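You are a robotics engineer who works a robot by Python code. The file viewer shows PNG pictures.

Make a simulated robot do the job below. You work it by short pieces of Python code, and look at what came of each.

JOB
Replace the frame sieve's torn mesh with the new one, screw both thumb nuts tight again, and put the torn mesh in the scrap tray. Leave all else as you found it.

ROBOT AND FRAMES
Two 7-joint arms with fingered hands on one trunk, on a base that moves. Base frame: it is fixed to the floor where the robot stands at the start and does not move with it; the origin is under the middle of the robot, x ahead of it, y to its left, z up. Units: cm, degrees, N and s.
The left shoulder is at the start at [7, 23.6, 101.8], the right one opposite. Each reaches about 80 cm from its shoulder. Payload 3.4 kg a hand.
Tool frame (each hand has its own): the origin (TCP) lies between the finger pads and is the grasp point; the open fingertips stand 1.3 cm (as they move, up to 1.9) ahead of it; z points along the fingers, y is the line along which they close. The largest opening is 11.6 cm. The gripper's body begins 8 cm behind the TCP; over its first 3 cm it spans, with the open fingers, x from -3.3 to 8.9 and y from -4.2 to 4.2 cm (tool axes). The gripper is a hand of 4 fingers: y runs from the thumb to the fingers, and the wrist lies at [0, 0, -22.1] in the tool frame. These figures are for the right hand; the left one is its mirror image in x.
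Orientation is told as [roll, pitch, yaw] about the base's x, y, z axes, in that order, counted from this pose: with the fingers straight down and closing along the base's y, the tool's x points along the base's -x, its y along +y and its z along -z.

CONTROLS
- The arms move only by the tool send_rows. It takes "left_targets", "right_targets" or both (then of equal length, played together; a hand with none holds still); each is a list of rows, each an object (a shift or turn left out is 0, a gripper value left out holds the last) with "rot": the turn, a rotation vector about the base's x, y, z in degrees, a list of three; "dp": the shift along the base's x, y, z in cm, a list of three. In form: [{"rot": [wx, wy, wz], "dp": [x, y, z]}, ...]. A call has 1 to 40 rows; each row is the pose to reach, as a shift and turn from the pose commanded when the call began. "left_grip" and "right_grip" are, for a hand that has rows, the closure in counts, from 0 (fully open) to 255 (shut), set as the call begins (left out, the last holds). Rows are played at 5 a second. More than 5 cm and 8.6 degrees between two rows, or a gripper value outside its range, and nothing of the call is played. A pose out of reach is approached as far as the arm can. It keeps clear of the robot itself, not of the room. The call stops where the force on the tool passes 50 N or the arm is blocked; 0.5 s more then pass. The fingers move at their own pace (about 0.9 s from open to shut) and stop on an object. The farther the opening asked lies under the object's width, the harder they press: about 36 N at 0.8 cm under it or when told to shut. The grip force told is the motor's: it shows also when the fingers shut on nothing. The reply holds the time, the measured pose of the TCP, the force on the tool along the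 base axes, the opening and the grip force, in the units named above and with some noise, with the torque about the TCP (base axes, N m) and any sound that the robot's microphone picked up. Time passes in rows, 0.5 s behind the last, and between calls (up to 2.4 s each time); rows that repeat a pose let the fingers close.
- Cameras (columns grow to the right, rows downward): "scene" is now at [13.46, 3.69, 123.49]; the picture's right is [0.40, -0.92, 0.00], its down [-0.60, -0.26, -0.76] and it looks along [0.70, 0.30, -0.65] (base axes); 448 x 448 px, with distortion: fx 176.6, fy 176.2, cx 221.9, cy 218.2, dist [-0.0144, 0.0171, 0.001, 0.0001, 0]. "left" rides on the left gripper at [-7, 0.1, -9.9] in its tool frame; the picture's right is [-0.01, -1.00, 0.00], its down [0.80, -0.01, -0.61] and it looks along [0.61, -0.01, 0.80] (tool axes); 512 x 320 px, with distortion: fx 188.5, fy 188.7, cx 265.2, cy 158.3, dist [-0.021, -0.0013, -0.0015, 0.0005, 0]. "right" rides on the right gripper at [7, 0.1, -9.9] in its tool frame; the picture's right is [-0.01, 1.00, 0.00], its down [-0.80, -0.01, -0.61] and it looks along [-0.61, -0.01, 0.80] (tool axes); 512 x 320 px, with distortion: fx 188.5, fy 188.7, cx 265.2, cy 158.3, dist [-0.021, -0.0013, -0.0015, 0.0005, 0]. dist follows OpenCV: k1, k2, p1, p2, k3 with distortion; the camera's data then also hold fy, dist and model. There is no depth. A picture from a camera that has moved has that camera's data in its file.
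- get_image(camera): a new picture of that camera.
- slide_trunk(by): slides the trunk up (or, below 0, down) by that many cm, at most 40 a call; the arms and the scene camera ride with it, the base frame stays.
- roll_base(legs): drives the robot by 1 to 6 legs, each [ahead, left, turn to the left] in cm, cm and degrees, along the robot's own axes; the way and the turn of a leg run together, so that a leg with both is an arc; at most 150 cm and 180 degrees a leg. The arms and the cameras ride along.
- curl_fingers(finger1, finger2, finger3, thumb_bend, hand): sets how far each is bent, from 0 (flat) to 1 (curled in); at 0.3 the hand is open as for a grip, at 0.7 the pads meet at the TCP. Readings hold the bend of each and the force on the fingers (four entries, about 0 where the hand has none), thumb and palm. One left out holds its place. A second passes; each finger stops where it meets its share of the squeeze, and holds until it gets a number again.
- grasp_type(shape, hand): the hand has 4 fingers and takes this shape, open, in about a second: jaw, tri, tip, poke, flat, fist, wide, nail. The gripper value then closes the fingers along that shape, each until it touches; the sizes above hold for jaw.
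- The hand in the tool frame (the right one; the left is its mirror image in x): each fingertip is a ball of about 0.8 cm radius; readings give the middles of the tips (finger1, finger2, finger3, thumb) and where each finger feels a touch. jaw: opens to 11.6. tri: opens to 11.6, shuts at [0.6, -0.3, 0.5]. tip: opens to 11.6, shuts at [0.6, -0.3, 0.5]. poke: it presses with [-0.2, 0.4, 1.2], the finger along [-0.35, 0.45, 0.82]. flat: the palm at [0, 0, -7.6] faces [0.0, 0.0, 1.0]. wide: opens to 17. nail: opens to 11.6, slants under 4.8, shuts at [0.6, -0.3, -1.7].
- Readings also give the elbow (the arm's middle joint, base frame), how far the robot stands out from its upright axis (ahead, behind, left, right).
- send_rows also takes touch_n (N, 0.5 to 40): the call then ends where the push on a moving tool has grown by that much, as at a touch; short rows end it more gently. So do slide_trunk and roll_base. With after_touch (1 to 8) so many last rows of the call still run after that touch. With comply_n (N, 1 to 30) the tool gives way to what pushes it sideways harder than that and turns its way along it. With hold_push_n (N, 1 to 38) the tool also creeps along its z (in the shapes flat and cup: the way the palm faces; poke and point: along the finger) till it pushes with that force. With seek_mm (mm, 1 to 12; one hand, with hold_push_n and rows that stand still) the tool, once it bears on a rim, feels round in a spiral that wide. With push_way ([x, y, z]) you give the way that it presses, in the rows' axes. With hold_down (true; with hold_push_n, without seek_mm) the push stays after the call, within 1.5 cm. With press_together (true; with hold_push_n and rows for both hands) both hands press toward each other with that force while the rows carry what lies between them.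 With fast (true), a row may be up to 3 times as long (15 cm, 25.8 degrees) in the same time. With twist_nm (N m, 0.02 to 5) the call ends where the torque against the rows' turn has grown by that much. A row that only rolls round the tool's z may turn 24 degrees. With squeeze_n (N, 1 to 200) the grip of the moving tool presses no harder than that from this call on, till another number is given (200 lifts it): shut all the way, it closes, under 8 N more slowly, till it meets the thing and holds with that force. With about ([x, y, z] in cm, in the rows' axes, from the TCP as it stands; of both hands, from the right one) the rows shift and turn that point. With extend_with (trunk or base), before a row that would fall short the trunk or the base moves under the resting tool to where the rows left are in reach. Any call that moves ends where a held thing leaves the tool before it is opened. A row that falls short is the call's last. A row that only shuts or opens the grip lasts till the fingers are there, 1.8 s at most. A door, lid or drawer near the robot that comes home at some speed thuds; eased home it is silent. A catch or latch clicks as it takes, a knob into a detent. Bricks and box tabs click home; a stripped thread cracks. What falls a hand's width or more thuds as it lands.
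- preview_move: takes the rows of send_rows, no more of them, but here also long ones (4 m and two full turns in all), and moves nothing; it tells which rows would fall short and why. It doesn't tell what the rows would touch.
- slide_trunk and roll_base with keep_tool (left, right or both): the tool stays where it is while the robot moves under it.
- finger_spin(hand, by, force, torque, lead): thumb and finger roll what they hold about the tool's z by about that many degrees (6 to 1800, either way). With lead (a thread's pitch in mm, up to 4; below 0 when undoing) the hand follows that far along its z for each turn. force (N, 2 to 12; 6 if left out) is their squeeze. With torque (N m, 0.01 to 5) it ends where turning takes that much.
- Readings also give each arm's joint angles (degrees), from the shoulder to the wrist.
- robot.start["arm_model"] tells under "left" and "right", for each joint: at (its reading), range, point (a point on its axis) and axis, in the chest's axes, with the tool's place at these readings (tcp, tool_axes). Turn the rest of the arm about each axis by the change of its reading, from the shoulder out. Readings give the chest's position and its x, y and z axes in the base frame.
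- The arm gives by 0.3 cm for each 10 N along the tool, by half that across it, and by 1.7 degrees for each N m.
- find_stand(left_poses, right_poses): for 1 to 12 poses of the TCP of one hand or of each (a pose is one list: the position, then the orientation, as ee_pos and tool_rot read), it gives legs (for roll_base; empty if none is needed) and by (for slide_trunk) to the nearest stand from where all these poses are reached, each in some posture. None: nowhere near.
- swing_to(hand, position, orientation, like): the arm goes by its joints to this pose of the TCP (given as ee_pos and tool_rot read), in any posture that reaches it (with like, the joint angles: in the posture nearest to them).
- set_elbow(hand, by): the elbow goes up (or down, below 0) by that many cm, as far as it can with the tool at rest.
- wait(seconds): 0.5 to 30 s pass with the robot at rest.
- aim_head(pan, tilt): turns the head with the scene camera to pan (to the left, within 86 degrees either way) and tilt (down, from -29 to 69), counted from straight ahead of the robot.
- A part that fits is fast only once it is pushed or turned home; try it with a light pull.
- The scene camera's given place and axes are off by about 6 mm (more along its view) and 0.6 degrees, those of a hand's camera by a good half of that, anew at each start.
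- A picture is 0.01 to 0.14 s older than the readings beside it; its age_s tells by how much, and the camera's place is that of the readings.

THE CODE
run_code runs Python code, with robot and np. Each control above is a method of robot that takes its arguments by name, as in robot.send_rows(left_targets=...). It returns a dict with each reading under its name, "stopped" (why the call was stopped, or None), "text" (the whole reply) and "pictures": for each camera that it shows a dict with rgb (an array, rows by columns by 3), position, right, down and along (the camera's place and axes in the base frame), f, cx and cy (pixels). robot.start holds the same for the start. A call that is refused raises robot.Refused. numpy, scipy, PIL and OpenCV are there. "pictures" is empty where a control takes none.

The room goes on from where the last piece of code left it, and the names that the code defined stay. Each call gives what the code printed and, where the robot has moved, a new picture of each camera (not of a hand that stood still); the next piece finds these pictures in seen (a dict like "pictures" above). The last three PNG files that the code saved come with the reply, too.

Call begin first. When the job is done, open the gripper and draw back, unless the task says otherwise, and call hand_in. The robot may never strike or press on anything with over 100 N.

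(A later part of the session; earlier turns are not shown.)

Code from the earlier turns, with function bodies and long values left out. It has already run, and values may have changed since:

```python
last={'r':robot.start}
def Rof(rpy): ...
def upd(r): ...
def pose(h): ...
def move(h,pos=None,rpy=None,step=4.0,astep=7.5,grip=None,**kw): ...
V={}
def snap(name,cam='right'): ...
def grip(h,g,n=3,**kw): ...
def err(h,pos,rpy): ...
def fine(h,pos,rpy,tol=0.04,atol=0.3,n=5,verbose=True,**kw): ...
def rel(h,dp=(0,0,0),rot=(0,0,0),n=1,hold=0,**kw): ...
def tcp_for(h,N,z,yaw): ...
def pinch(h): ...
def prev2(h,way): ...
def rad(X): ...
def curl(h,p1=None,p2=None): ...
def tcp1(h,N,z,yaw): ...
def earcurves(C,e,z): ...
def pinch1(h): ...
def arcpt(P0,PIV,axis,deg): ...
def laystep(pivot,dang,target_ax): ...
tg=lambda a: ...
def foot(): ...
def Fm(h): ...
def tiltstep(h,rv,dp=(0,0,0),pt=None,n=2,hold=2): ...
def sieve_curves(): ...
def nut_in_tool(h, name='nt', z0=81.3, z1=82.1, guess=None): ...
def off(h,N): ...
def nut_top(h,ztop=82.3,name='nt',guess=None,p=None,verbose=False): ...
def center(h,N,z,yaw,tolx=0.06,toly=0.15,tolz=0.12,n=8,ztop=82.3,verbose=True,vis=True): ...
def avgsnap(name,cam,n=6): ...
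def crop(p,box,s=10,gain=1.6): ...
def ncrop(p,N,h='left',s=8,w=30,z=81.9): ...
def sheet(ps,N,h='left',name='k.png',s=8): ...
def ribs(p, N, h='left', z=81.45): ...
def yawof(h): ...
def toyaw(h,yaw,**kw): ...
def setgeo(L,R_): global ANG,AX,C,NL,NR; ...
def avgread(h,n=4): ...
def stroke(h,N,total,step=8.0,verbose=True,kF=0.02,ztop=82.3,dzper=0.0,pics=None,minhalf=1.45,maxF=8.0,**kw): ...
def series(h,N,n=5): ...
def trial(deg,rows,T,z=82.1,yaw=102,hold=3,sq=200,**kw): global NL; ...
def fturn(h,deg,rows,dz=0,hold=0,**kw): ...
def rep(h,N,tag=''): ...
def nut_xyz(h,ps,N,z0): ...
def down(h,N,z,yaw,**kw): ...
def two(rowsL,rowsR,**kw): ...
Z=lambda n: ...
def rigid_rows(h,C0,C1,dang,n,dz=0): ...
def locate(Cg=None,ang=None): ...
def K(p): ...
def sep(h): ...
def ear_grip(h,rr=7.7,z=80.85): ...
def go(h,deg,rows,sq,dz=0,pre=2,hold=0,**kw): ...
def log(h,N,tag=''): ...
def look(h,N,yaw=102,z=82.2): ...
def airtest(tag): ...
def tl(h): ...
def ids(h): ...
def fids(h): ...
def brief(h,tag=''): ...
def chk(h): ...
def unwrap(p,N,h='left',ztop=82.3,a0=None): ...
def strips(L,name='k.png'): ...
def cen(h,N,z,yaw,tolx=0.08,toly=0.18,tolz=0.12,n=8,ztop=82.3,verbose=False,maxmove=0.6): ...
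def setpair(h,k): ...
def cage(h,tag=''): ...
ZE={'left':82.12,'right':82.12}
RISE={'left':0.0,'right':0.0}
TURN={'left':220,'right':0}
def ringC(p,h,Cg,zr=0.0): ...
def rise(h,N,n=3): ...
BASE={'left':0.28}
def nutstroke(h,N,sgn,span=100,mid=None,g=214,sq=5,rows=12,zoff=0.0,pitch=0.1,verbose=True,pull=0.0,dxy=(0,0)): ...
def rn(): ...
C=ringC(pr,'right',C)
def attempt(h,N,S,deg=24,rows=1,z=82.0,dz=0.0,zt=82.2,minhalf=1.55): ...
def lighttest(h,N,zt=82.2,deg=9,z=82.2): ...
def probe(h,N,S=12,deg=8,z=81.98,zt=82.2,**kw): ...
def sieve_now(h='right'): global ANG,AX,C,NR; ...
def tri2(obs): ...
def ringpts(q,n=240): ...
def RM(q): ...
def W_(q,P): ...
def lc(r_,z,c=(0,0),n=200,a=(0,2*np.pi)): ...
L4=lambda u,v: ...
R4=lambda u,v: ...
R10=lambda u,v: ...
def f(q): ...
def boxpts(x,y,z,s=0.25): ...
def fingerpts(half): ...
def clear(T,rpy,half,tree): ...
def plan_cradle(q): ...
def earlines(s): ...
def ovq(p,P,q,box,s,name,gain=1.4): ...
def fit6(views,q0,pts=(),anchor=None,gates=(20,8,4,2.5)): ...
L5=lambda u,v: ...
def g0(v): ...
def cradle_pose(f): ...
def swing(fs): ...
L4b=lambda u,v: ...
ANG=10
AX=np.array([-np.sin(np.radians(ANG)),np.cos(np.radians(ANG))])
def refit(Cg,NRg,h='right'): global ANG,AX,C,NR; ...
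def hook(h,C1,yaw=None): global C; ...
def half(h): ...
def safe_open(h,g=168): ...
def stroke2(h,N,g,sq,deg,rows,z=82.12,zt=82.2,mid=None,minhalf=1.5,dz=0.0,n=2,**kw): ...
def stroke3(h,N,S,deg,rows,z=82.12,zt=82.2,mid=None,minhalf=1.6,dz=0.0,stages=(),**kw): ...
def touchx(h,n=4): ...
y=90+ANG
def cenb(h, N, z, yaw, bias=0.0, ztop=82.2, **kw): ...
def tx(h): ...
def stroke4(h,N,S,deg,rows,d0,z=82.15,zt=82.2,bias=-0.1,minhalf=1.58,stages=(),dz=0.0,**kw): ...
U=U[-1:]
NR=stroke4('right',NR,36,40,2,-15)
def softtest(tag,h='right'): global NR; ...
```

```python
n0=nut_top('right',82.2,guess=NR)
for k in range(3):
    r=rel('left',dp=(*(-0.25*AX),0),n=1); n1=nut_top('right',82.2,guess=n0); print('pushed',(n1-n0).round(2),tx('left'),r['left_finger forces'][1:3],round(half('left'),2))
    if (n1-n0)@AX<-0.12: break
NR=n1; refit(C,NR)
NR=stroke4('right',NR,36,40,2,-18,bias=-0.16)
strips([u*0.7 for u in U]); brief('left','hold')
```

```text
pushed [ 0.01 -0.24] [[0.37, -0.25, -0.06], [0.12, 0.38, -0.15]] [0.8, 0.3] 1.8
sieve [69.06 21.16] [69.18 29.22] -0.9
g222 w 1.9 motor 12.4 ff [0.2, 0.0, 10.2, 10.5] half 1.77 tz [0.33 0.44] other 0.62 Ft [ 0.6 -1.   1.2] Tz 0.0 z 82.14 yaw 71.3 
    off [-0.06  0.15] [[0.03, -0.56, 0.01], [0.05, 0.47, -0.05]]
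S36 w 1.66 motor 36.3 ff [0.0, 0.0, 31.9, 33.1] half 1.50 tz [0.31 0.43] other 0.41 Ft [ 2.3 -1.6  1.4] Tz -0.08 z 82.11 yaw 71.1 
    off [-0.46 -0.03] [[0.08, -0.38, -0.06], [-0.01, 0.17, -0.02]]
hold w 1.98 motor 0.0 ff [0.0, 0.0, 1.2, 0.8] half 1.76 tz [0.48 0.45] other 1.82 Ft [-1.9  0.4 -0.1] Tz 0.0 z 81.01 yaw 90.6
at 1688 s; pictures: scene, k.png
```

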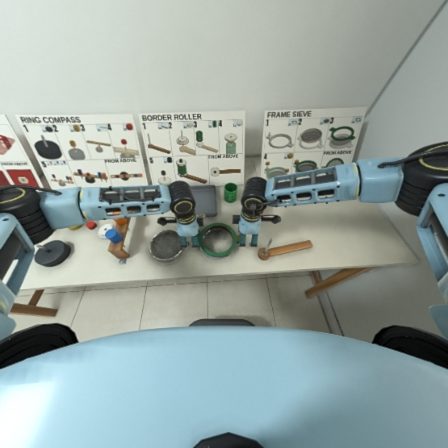

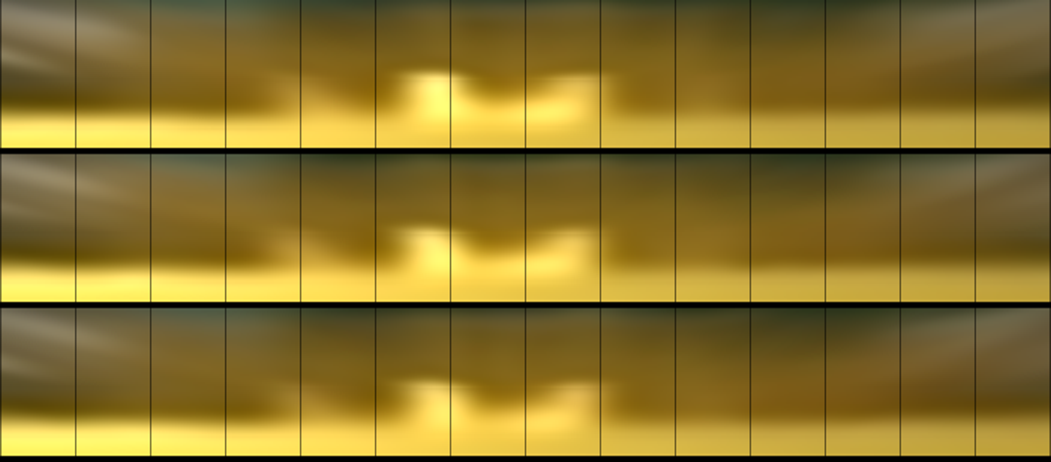

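```python
def stroke5(h,N,S,deg,rows,d0,z=81.98,zt=82.2,bias=-0.12,pre=2,dz=0.0,minhalf=1.72,**kw):
    mid=90+ANG; y0=mid+d0; toyaw(h,y0); N=cenb(h,N,z,y0,bias,zt)
    grip(h,222,n=2,squeeze_n=12); brief(h,'g222'); n_=nut_top(h,zt,guess=N); o=off(h,n_) if n_ is not None else [9,9]; print('    off',o,tx(h))
    if half(h)>minhalf and abs(o[0]-bias)<0.2:
        r=go(h,deg,rows,S,dz=dz,pre=pre,**kw); brief(h,'    turned'); V['t']=snap('t',h); n_=nut_top(h,zt,guess=N,p=V['t']); print('    off',None if n_ is None else off(h,n_),tx(h))
    if half(h)<1.15: grip(h,255,n=1,squeeze_n=6); raise RuntimeError('tips off the nut')
    grip(h,168,n=1,squeeze_n=8); rel(h,dp=(0,0,0.15),n=1); toyaw(h,mid); N=cen(h,N,82.2,mid,ztop=zt,maxmove=0.9); U.append(unwrap(avgsnap('k',h,6),N,h,zt))
    return N
refit(C,NR); print(tx('left'),(pinch('left')[:2]-C)@AX)
NR=stroke5('right',NR,36,40,2,-18)
strips([u*0.7 for u in U]); brief('left','hold'); crop(V['t'],(205,110,325,220),s=7,gain=1.3).save('a.png')
```

```text
sieve [69.3 21. ] [69.3  28.99] -0.1
[[0.32, -0.3, 0.03], [0.29, 0.35, 0.0]] 7.568080918418397
g222 w 1.52 motor 0.2 ff [0.1, 0.0, 1.0, 2.2] half 1.71 tz [0.49 0.61] other 1.48 Ft [ 0.6 -0.9 -1.5] Tz -0.02 z 82.01 yaw 71.8 
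    off [-0.17 -0.15] [[-0.06, -0.44, -0.01], [-0.1, 0.37, -0.03]]
hold w 1.93 motor 0.0 ff [0.1, 0.0, 0.6, 0.6] half 1.83 tz [0.45 0.5 ] other 1.82 Ft [ 0.2  1.  -1.2] Tz 0.0 z 81.01 yaw 90.7
at 1697 s; pictures: scene, k.png, a.png
```

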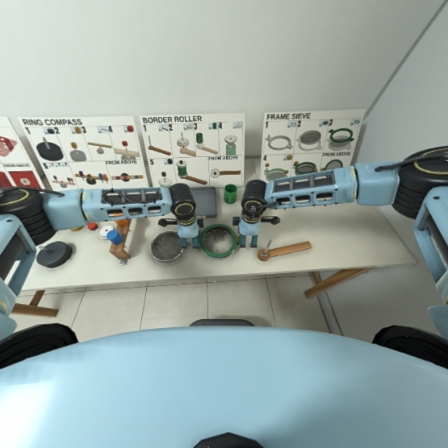

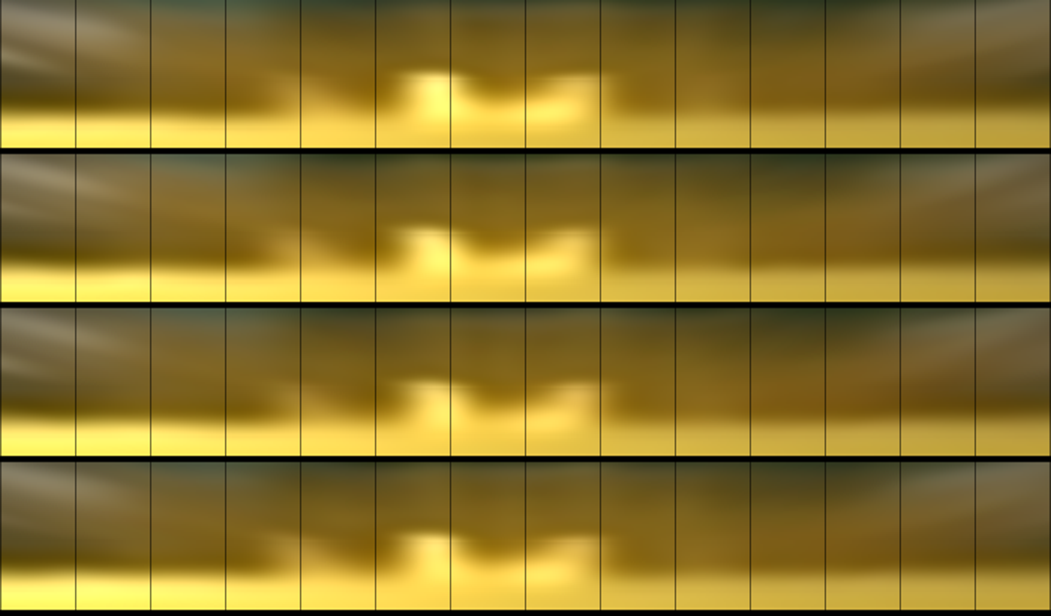

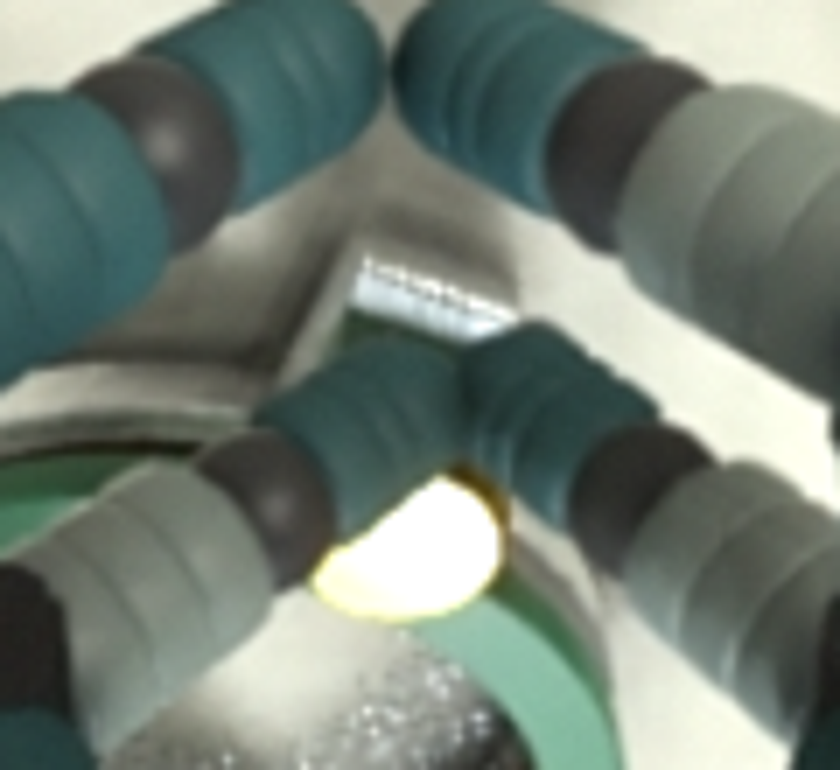

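```python
grip('left',190,n=2,squeeze_n=5); brief('left','open')
res=[]
for d in (-30,-22,-15,-8,0,8,15,22,-15,0):
    y=90+ANG+d; toyaw('right',y); NR=cenb('right',NR,82.1,y,-0.12,82.2,tolx=0.1,n=3)
    r=grip('right',217,n=2,squeeze_n=6); print(d,'half %.2f'%half('right'),r['right_finger forces'][1:3],'motor',r['right_finger_force'],'z',r['right_ee_pos'][2],tx('right'))
    assert half('right')>1.2
    grip('right',168,n=1,squeeze_n=6)
```

```text
open w 2.96 motor 0.2 ff [0.0, 0.1, 0.0, 0.0] half 2.33 tz [0.47 0.45] other 2.29 Ft [ 0.1  0.7 -0.3] Tz 0.02 z 81.01 yaw 90.7 
-30 half 1.88 [4.0, 4.0] motor 6.1 z 82.09 [[0.18, -0.63, -0.03], [-0.04, 0.53, 0.08]]
-22 half 1.85 [1.7, 1.9] motor 0.1 z 82.19 [[0.04, -0.66, 0.12], [-0.06, 0.46, -0.02]]
-15 half 1.96 [2.8, 2.4] motor 0.1 z 82.05 [[-0.05, -0.67, 0.01], [0.23, 0.63, 0.02]]
-8 half 1.93 [1.8, 2.2] motor 0.2 z 82.07 [[0.01, -0.65, -0.14], [0.13, 0.74, -0.01]]
0 half 1.92 [2.5, 1.7] motor 0.1 z 82.34 [[0.16, -0.64, 0.08], [-0.02, 0.6, -0.01]]
8 half 1.87 [1.6, 1.4] motor 0.0 z 82.17 [[-0.1, -0.59, 0.08], [-0.12, 0.58, 0.02]]
15 half 1.89 [5.0, 5.1] motor 5.8 z 82.04 [[0.05, -0.62, 0.07], [0.0, 0.64, 0.02]]
22 half 1.96 [1.4, 1.9] motor 0.1 z 82.06 [[0.04, -0.7, -0.02], [0.03, 0.78, -0.04]]
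-15 half 1.86 [5.1, 4.7] motor 6.2 z 82.05 [[-0.09, -0.65, 0.01], [0.1, 0.62, 0.05]]
0 half 1.92 [3.1, 2.7] motor 0.1 z 82.16 [[0.16, -0.61, 0.17], [0.06, 0.7, -0.04]]
at 1743 s; pictures: scene, left
```

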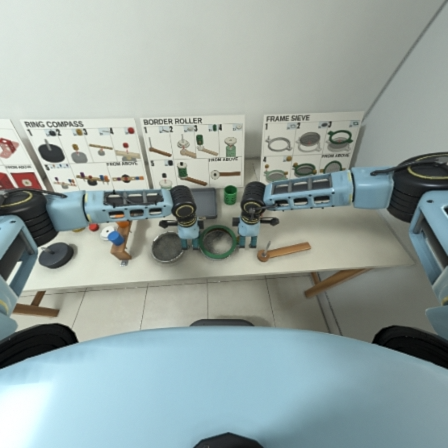

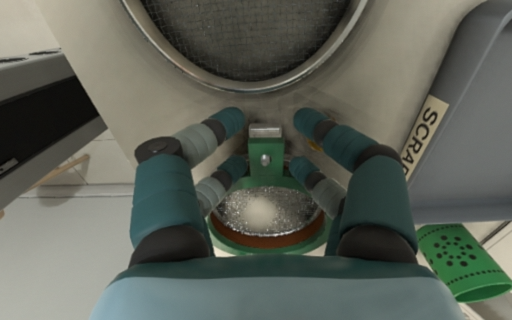

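```python
toyaw('right',90+ANG); refit(C,NR)
pl=avgsnap('l1','left',3); CL=ringC(pl,'left',C+[0,0.3]); y=90+ANG; print(CL,pinch('left'),(pinch('left')[:2]-CL)@AX, off('left',CL+7.5*AX))
fine('left',tcp_for('left',CL+7.45*AX,80.85,y),[0,0,y],tol=0.08,atol=0.7,n=3,verbose=False)
grip('left',202,n=2,squeeze_n=5); brief('left','fence'); print(tx('left'))
crop(avgsnap('l1','left',2),(205,100,325,220),s=6,gain=1.4).save('b.png')
U=U[-1:]
NR=stroke5('right',NR,36,40,2,-18,minhalf=1.76)
strips([u*0.7 for u in U]); brief('left','hold'); crop(V['t'],(205,110,325,220),s=7,gain=1.3).save('a.png')
```

```text
sieve [69.7  21.05] [69.41 29.05] 2.1
[69.39 29.65] [69.16 36.53 80.42] 6.883729891676876 [-0.62  0.05]
fence w 2.29 motor 0.1 ff [0.0, 0.0, 0.1, 0.0] half 2.03 tz [0.44 0.44] other 2.01 Ft [0.1 0.1 0.5] Tz 0.0 z 80.63 yaw 92.1 
None
g222 w 1.77 motor 12.1 ff [0.1, 0.0, 10.2, 9.9] half 1.78 tz [0.4  0.45] other 0.62 Ft [0.8 0.1 0.8] Tz 0.04 z 82.00 yaw 74.3 
    off [-0.11 -0.1 ] [[0.03, -0.51, -0.04], [0.07, 0.5, -0.09]]
    turned w 1.59 motor 35.9 ff [0.1, 0.0, 32.2, 33.1] half 1.39 tz [0.28 0.27] other 0.31 Ft [-1.1 -1.3  1. ] Tz -0.13 z 82.24 yaw 114.1 
    off [ 0.68 -0.18] [[0.08, -0.07, 0.02], [0.01, 0.06, 0.03]]
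hold w 2.35 motor 0.1 ff [0.0, 0.0, 0.1, 0.0] half 2.01 tz [0.49 0.42] other 2.01 Ft [ 0.4  0.4 -0.2] Tz -0.02 z 80.63 yaw 92.1
at 1758 s; pictures: scene, left, b.png, k.png, a.png
```

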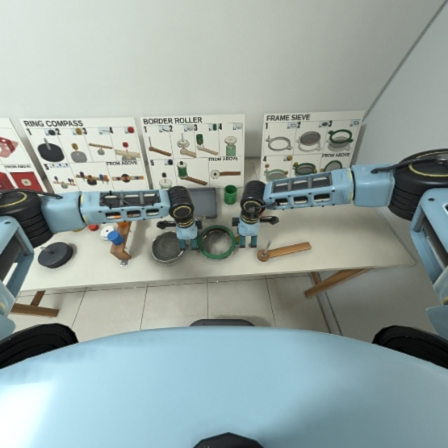

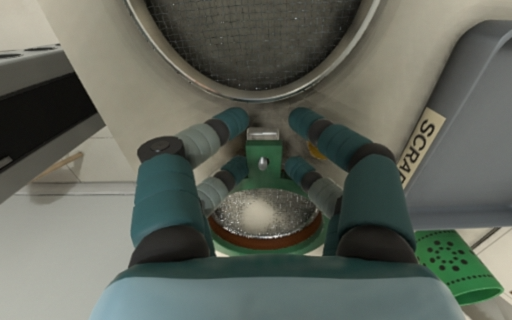

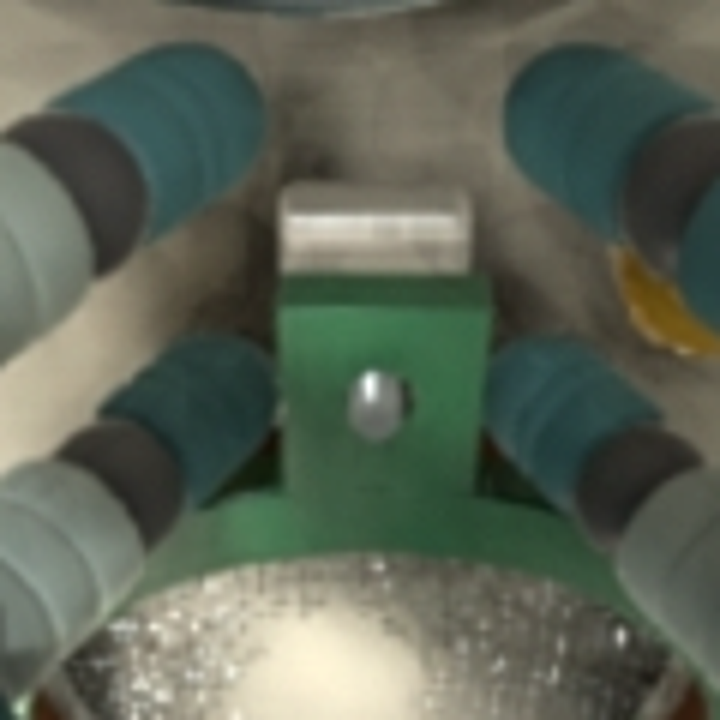

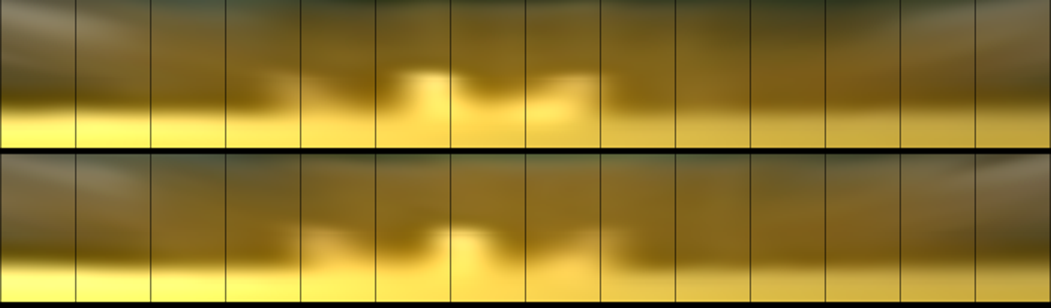

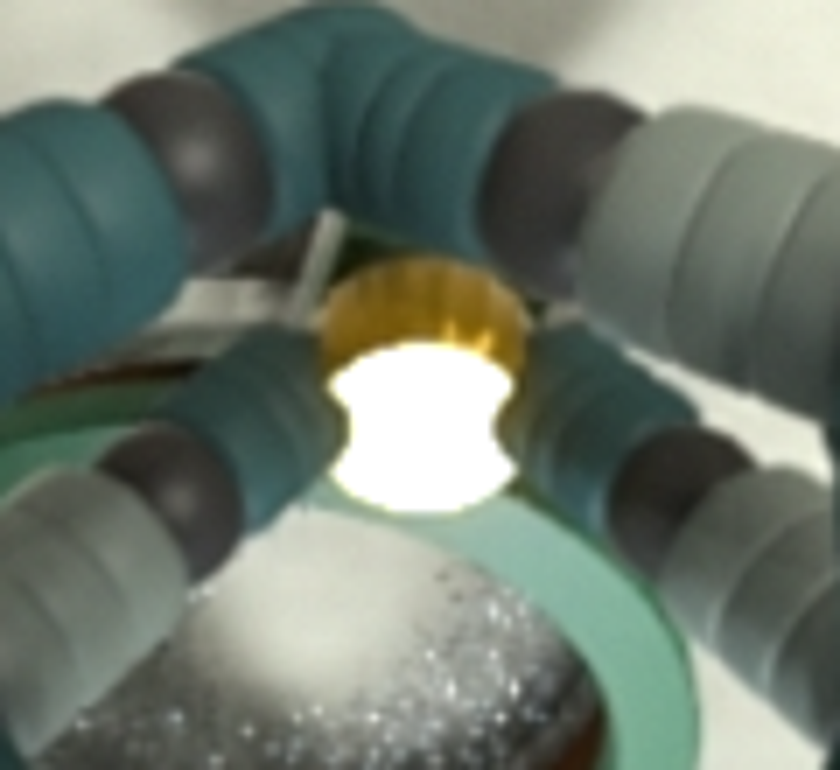

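```python
refit(C,NR); NR=cen('right',NR,82.2,90+ANG,ztop=82.2); U.append(unwrap(avgsnap('k','right',6),NR,'right',82.2))
NR=stroke2('right',NR,217,6,30,4,z=82.15)
strips([u*0.7 for u in U]); brief('left','fence')
```

```text
sieve [69.53 21.21] [69.13 29.38] 2.8
g217 S6 closed w 1.84 motor 0.1 ff [0.0, 0.1, 2.5, 2.4] half 1.88 tz [0.48 0.58] other 1.63 Ft [-0.3 -0.3 -0.5] Tz 0.01 z 82.24 yaw 78.0 
    off [-0.11  0.09]
    turned w 1.85 motor 0.1 ff [0.0, 0.0, 2.1, 2.0] half 1.64 tz [0.32 0.4 ] other 1.68 Ft [-0.6  0.9 -0.1] Tz -0.01 z 82.17 yaw 107.7 
    off None
fence w 2.35 motor 0.2 ff [0.0, 0.0, 0.2, 0.0] half 2.01 tz [0.49 0.42] other 2.01 Ft [-1.  -0.6 -0.5] Tz 0.01 z 80.63 yaw 92.1
at 1768 s; pictures: scene, k.png
```

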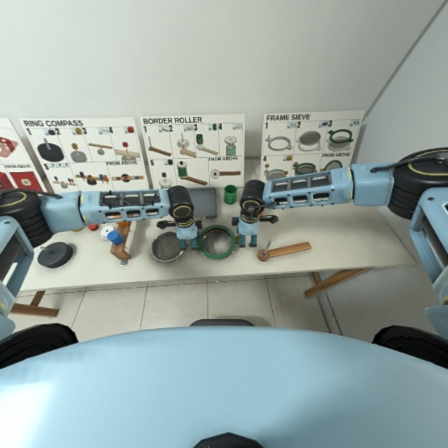

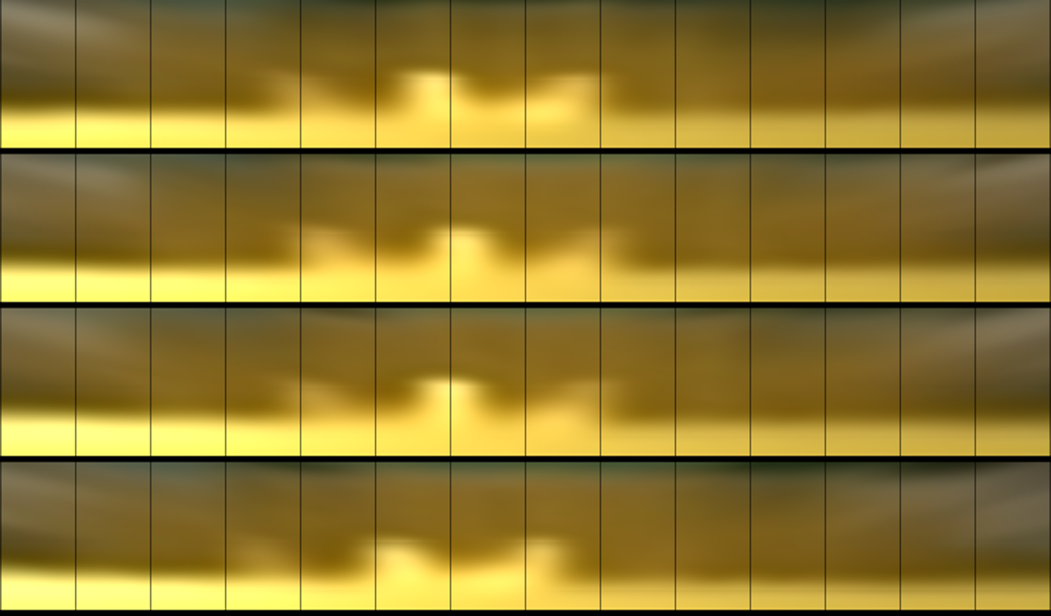

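```python
refit(C,NR); NR=cen('right',NR,82.2,90+ANG,ztop=82.2); U=[unwrap(avgsnap('k','right',6),NR,'right',82.2)]
NR=stroke2('right',NR,214,5,10,2,z=82.2); refit(C,NR)
NR=stroke2('right',NR,214,5,10,2,z=82.2); refit(C,NR)
strips([u*0.7 for u in U]); print(RISE,ZE,TURN,BASE)
```

```text
sieve [69.55 21.29] [69.09 29.29] 3.3
g214 S5 closed w 1.81 motor 0.0 ff [0.0, 0.0, 1.1, 1.2] half 1.95 tz [0.46 0.53] other 1.69 Ft [-0.2  1.  -0.9] Tz 0.0 z 82.18 yaw 88.1 
    off [-0.21 -0.07]
    turned w 1.76 motor 0.0 ff [0.0, 0.1, 2.3, 3.2] half 1.91 tz [0.55 0.64] other 1.69 Ft [ 0.8 -1.   1. ] Tz -0.04 z 82.10 yaw 98.0 
    off [ 0.01 -0.01]
sieve [69.56 21.13] [69.09 29.13] 3.4
g214 S5 closed w 1.84 motor 0.1 ff [0.0, 0.0, 1.7, 1.2] half 1.94 tz [0.47 0.53] other 1.63 Ft [ 0.7 -0.2  0.2] Tz 0.02 z 82.27 yaw 88.3 
    off [0.03 0.01]
    turned w 1.8 motor 0.0 ff [0.1, 0.0, 2.9, 2.8] half 1.87 tz [0.53 0.53] other 1.69 Ft [0.3 0.  0.3] Tz 0.0 z 82.23 yaw 98.7 
    off [0.14 0.03]
sieve [69.72 21.25] [69.2 29.4] 3.7
{'left': 0.4160018169093871, 'right': 0.0} {'left': 82.12, 'right': 82.12} {'left': np.float64(1822.2479676675075), 'right': 0} {'left': 0.28}
at 1781 s; pictures: scene, k.png
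```

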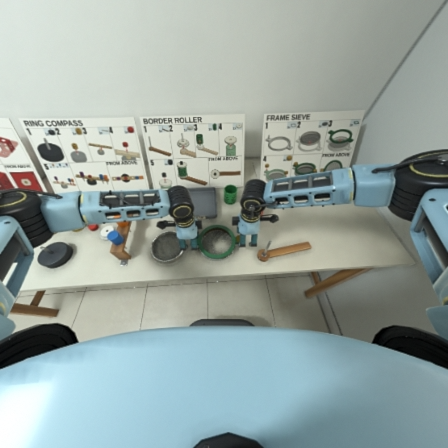

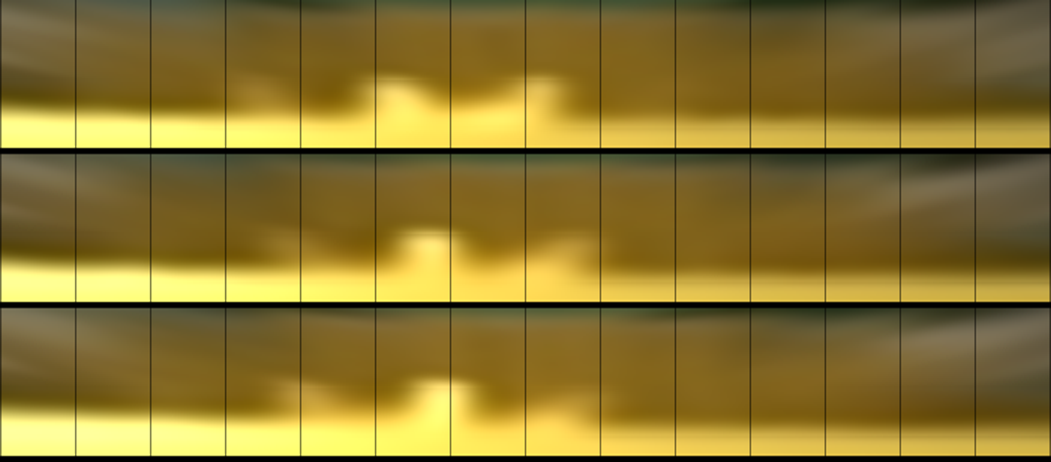

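```python
U=U[-1:]
for k in range(2): NR=stroke2('right',NR,222,10,50,3,z=82.2)
refit(C,NR)
NR=stroke2('right',NR,216,6,10,2,z=82.2); NR=stroke2('right',NR,216,6,10,2,z=82.2); refit(C,NR)
strips([u*0.7 for u in U]); print(rise('right',NR))
```

```text
g222 S10 closed w 1.79 motor 10.5 ff [0.1, 0.0, 8.4, 8.2] half 1.75 tz [0.42 0.38] other 0.73 Ft [-0.8  0.3  1.7] Tz 0.0 z 82.21 yaw 68.4 
    off [-0.19  0.15]
    turned w 1.42 motor 0.1 ff [0.0, 0.1, 1.2, 1.2] half 1.67 tz [0.52 0.5 ] other 1.32 Ft [ 0.2  0.8 -1.3] Tz -0.03 z 82.35 yaw 118.4 
    off None
g222 S10 closed w 1.54 motor 0.0 ff [0.1, 0.0, 4.3, 3.9] half 1.79 tz [0.56 0.39] other 0.88 Ft [ 0.  -0.8 -1.3] Tz 0.02 z 82.18 yaw 68.8 
    off [ 0.13 -0.13]
    turned w 1.53 motor 0.1 ff [0.0, 0.0, 1.7, 1.6] half 1.41 tz [0.4  0.52] other 1.53 Ft [-0.7  0.6 -0.7] Tz -0.03 z 82.23 yaw 119.0 
    off None
sieve [70.22 21.06] [69.49 29.22] 5.1
g216 S6 closed w 1.84 motor 0.1 ff [0.1, 0.1, 2.3, 1.5] half 1.90 tz [0.52 0.47] other 1.68 Ft [-0.7  1.3 -1.5] Tz 0.0 z 82.34 yaw 90.1 
    off [ 0.04 -0.04]
    turned w 1.76 motor 0.1 ff [0.0, 0.1, 1.2, 0.6] half 1.59 tz [0.47 0.46] other 1.70 Ft [-0.8  0.7  1.5] Tz 0.01 z 82.21 yaw 100.2 
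    off [0.24 0.07]
g216 S6 closed w 1.93 motor 0.1 ff [0.1, 0.0, 1.3, 2.2] half 2.00 tz [0.46 0.53] other 1.57 Ft [ 0.5 -0.7 -0.6] Tz -0.01 z 82.14 yaw 90.0 
    off [-0.05 -0.12]
    turned w 1.72 motor 0.0 ff [0.0, 0.0, 1.1, 1.0] half 1.71 tz [0.52 0.44] other 1.62 Ft [ 0.  -1.3  0.9] Tz 0.01 z 82.07 yaw 100.3 
    off [-0.11  0.13]
sieve [70.33 20.99] [69.53 29.19] 5.5
(np.float64(0.18962645945060785), array([70.32, 21.06]), array([69.53, 29.19]))
at 1811 s; pictures: scene, right, k.png
```

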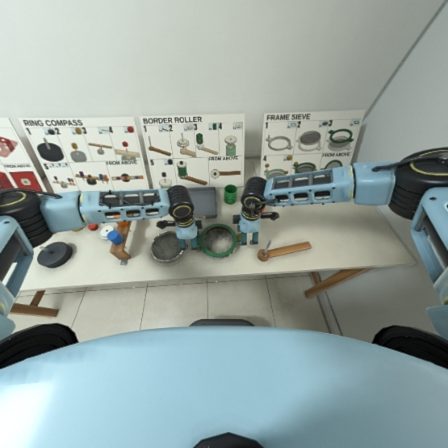

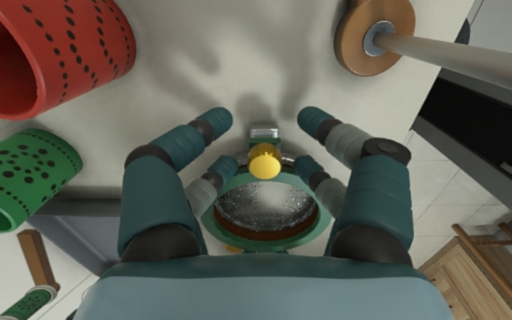

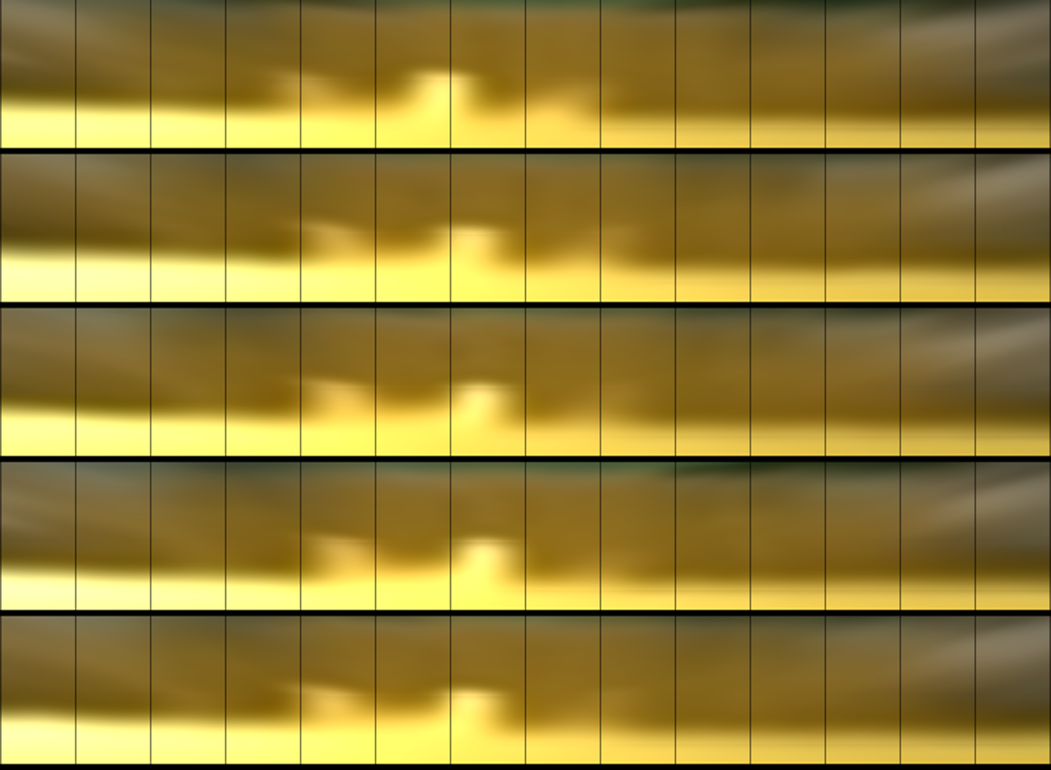

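```python
rel('right',dp=(0,0,1.8),n=2); setpair('right',1); y=90+ANG
move('right',tcp_for('right',NR,84,y),[0,0,y],step=1.5); down('right',NR,82.5,y)
NR=cen('right',NR,82.4,y,ztop=82.2,verbose=True); U=[unwrap(avgsnap('k','right',6),NR,'right',82.2)]
for k in range(3): NR=stroke2('right',NR,214,5,7,1,z=82.35,minhalf=1.6)
strips([u*0.7 for u in U]); print(rise('right',NR))
```

```text
centred 2 off [-0.03 -0.01 -0.11] N [70.36 20.76]
g214 S5 closed w 2.02 motor 4.9 ff [4.0, 3.9, 0.0, 0.0] half 1.73 tz [0.34 0.4 ] other 1.05 Ft [ 0.7  0.5 -0.3] Tz 0.0 z 82.34 yaw 92.4 
    off [-0.16  0.13]
    turned w 1.97 motor 5.1 ff [3.2, 3.6, 0.0, 0.0] half 1.73 tz [0.34 0.4 ] other 1.05 Ft [-0.9 -0.7 -0.4] Tz -0.03 z 82.47 yaw 98.9 
    off [ 0.09 -0.23]
g214 S5 closed w 2.16 motor 4.7 ff [4.5, 4.2, 0.0, 0.0] half 1.92 tz [0.39 0.37] other 1.10 Ft [-0.3 -0.4  1.3] Tz 0.01 z 82.38 yaw 92.0 
    off [-0.06 -0.04]
    turned w 2.14 motor 4.4 ff [3.8, 4.9, 0.0, 0.0] half 1.92 tz [0.39 0.37] other 1.08 Ft [-0.4 -1.3 -0.2] Tz -0.03 z 82.38 yaw 99.0 
    off [0.01 0.14]
g214 S5 closed w 2.22 motor 4.9 ff [4.0, 4.0, 0.0, 0.0] half 1.94 tz [0.46 0.42] other 1.19 Ft [-1.1 -0.9  0.3] Tz 0.02 z 82.36 yaw 92.1 
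    off [-0.09 -0.08]
    turned w 2.17 motor 5.0 ff [4.0, 3.8, 0.0, 0.1] half 1.81 tz [0.39 0.42] other 1.19 Ft [ 0.5 -0.6 -0.1] Tz -0.05 z 82.40 yaw 99.1 
    off [-0.03 -0.02]
(np.float64(0.14163482064188315), array([70.49, 20.87]), array([69.71, 29.09]))
at 1831 s; pictures: scene, right, k.png
```

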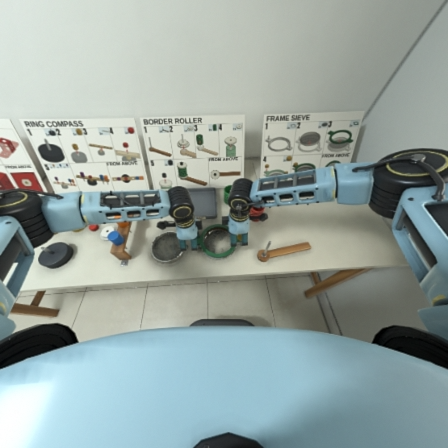

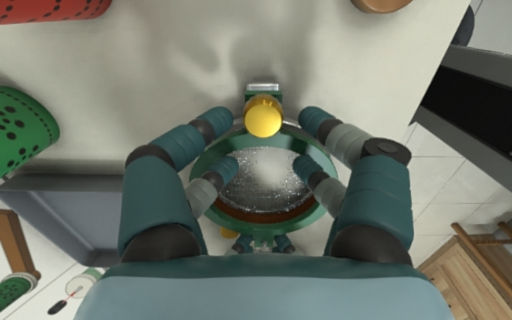

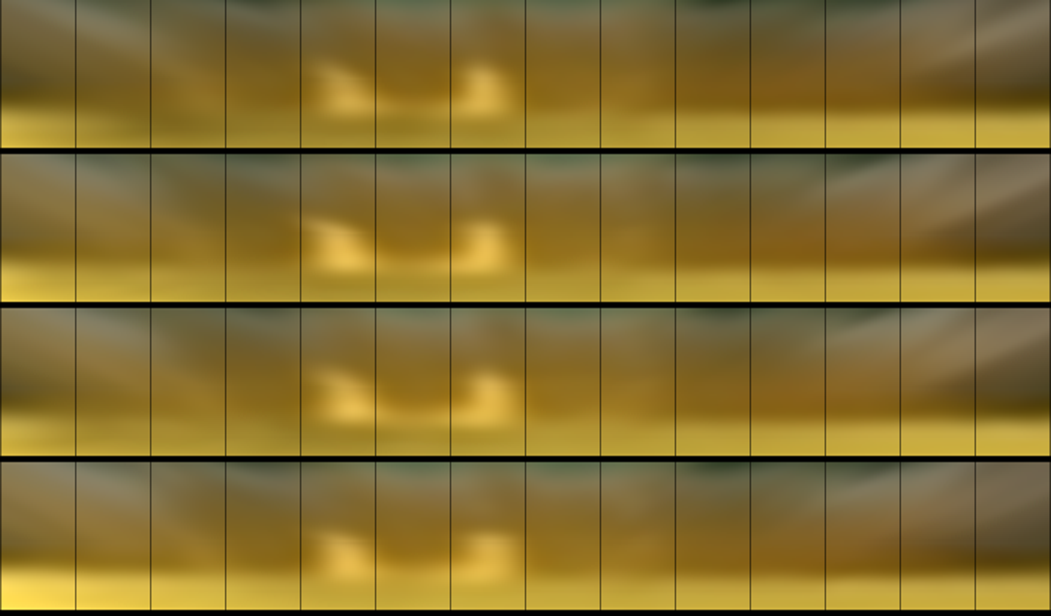

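```python
refit(C,NR); TURN['right']=0; RISE['right']=0.0; U=U[-1:]
for k in range(4):
    NR,dz,o,c=nutstroke('right',NR,1,span=90,mid=90+ANG-3,rows=11); U.append(unwrap(V['k'],NR,'right',82.2))
strips([u*0.8 for u in U]); brief('left','fence')
```

```text
sieve [70.49 20.82] [69.73 29.09] 5.3
turn 90 ff [3.7, 3.3]->[0.4, 1.1] off [-0.03  0.26] Tz 0.0 Fz -0.3 rise 0.16 N [70.21 20.87] C [69.56 29.09]  
turn 180 ff [4.7, 5.0]->[2.1, 2.1] off [0.29 0.13] Tz -0.02 Fz 1.4 rise 0.22 N [70.4  20.81] C [69.63 28.99]  
turn 270 ff [4.2, 4.8]->[0.9, 0.8] off [0.05 0.1 ] Tz -0.01 Fz 0.4 rise 0.23 N [70.47 20.87] C [69.64 29.03]  
turn 360 ff [2.9, 2.3]->[1.2, 1.0] off [ 0.85 -0.03] Tz 0.01 Fz 1.1 rise 0.16 N [71.45 20.53] C [70.19 28.69]  
fence w 2.33 motor 0.1 ff [0.0, 0.1, 0.1, 0.0] half 2.02 tz [0.41 0.42] other 2.01 Ft [-0.1 -0.3  0. ] Tz 0.01 z 80.66 yaw 92.1
at 1868 s; pictures: scene, right, k.png
```

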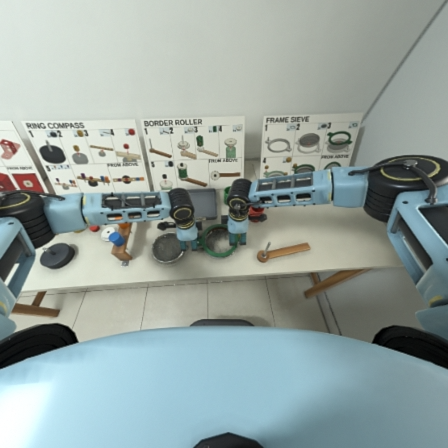

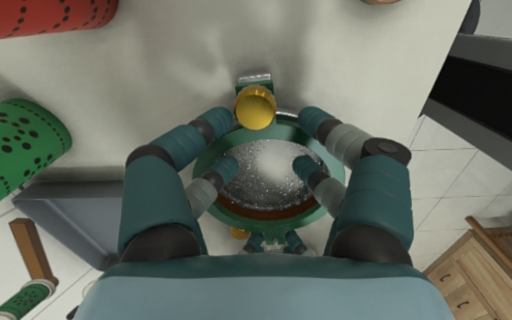

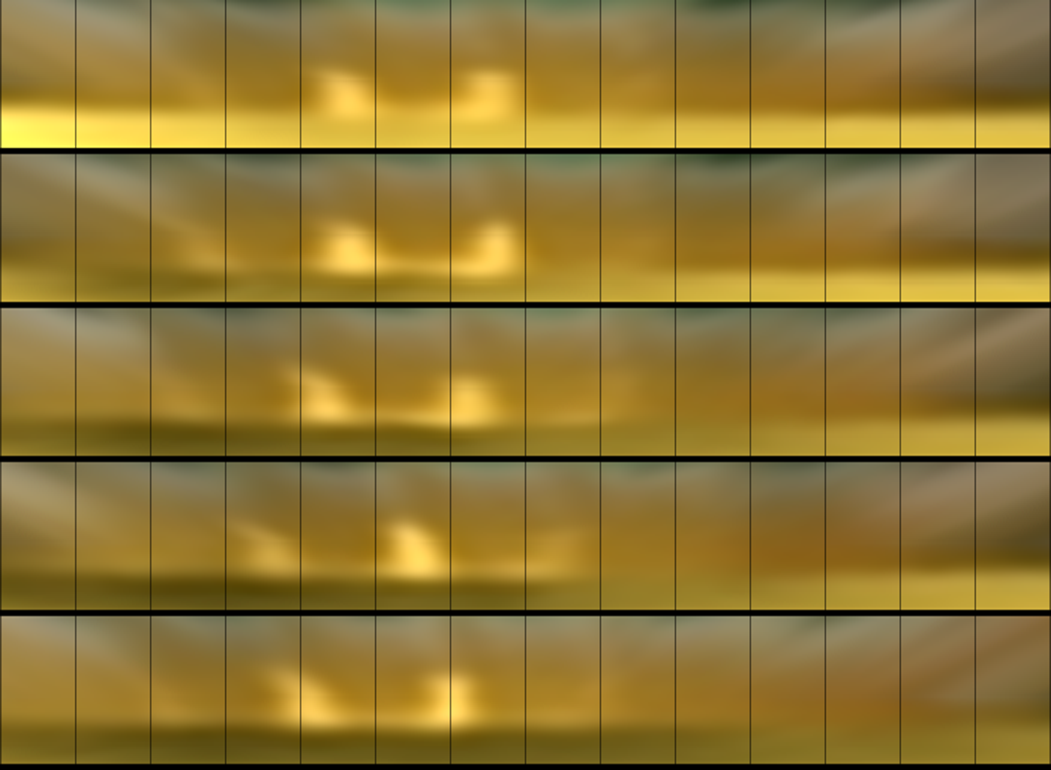

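```python
def regeo(N,c):
    global C,NR,AX,ANG
    C=c; NR=N; AX=(C-NR)/np.linalg.norm(C-NR); ANG=np.degrees(np.arctan2(-AX[0],AX[1]))
regeo(NR,c); U=U[-1:]
for k in range(5):
    NR,dz,o,c=nutstroke('right',NR,1,span=90,mid=90+ANG-5,rows=11,g=218); U.append(unwrap(V['k'],NR,'right',82.2)); regeo(NR,c)
strips([u*0.8 for u in U]); brief('left','fence'); print(ANG)
```

```text
turn 450 ff [4.9, 5.5]->[0.9, 0.6] off [0.13 0.14] Tz -0.01 Fz 0.1 rise 0.23 N [71.47 20.27] C [70.11 28.36]  
turn 540 ff [5.1, 4.7]->[5.3, 4.8] off [-0.19 -0.24] Tz -0.01 Fz 0.9 rise 0.26 N [71.81 20.33] C [70.33 28.38]  
turn 630 ff [4.8, 5.4]->[5.7, 5.4] off [-0.18  0.04] Tz -0.04 Fz -1.0 rise 0.28 N [71.98 20.3 ] C [70.41 28.32]  
turn 720 ff [4.5, 5.1]->[0.8, 0.6] off [0.59 0.35] Tz 0.01 Fz 1.1 rise 0.28 N [72.49 20.02] C [70.74 28.02]  
turn 806 ff [4.2, 4.7]->[0.1, 0.1] off [1.23 0.25] Tz 0.01 Fz -0.4 rise 0.25 N [73.12 19.21] C [71.01 27.15]  stopped in row 11 (right hand): the held thing left the tool; the commanded pose is now the measured one
fence w 2.33 motor 0.0 ff [0.0, 0.0, 0.0, 0.1] half 2.02 tz [0.41 0.42] other 2.01 Ft [1.  0.1 0. ] Tz -0.01 z 80.66 yaw 92.1 
14.905710664277427
at 1918 s; pictures: scene, right, k.png
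```

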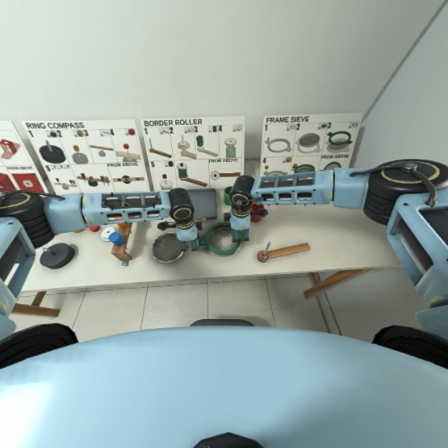

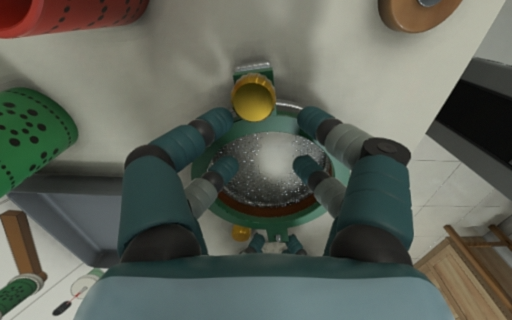

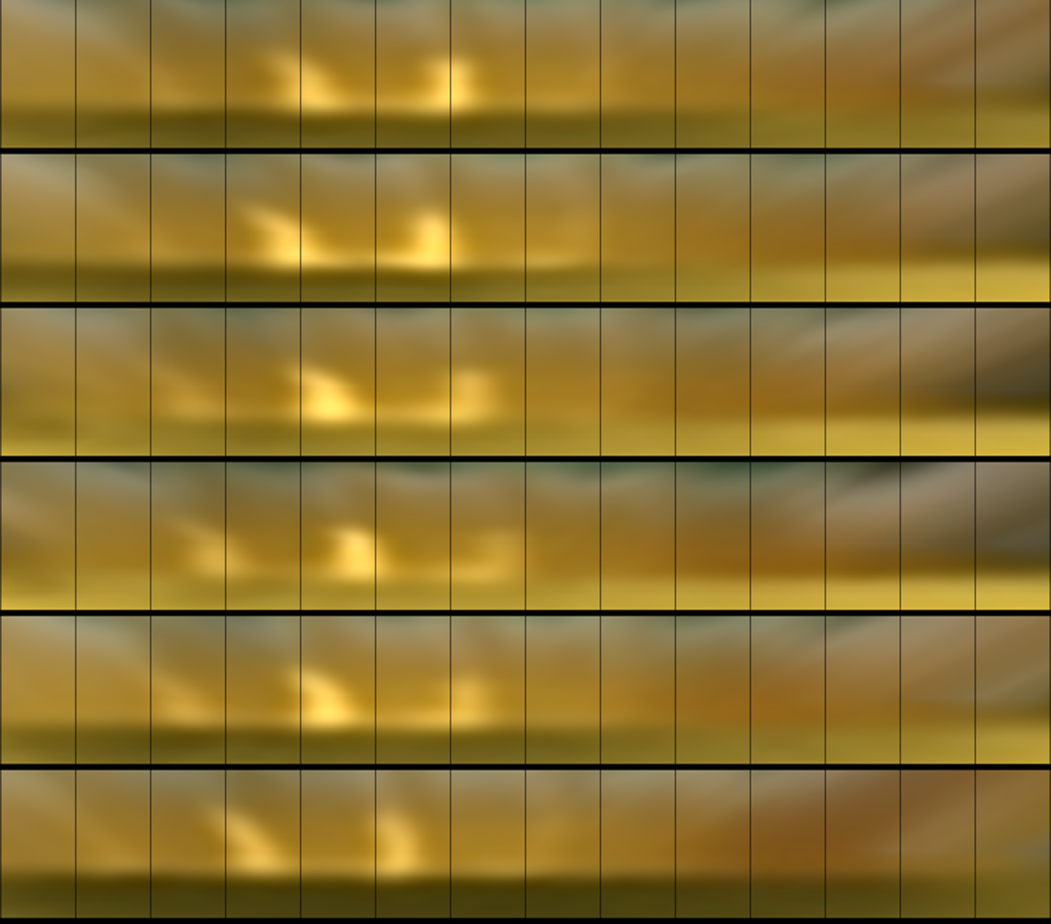

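```python
grip('left',168,n=1,squeeze_n=5); rel('left',dp=(0,0,4),n=3); rel('right',dp=(0,0,3),n=2); move('right',[71,20,88],[0,0,100],step=2); refit(C,NR)
move('right',[71.5,15,93],[0,0,100],step=2)
hook('left',[68.0,29.0])
setpair('left',2); move('left',[67.5,39,86],[0,0,100],step=2)
move('right',[70,20,92],[0,0,100],step=2); move('right',[70,20,87.5],[0,0,100],step=2)
pr=avgsnap('r1','right',3); crop(pr,(130,40,400,280),s=3,gain=1.3).save('a.png')
c=ringC(pr,'right',C); c=ringC(pr,'right',c); print(c)
```

```text
sieve [73.12 19.06] [71.01 27.08] 14.7
yaw 147.53767671986748 pair 1
None [1.1, -0.6, -0.2]
[68.1  28.68]
at 1940 s; pictures: scene, right, left, a.png
```

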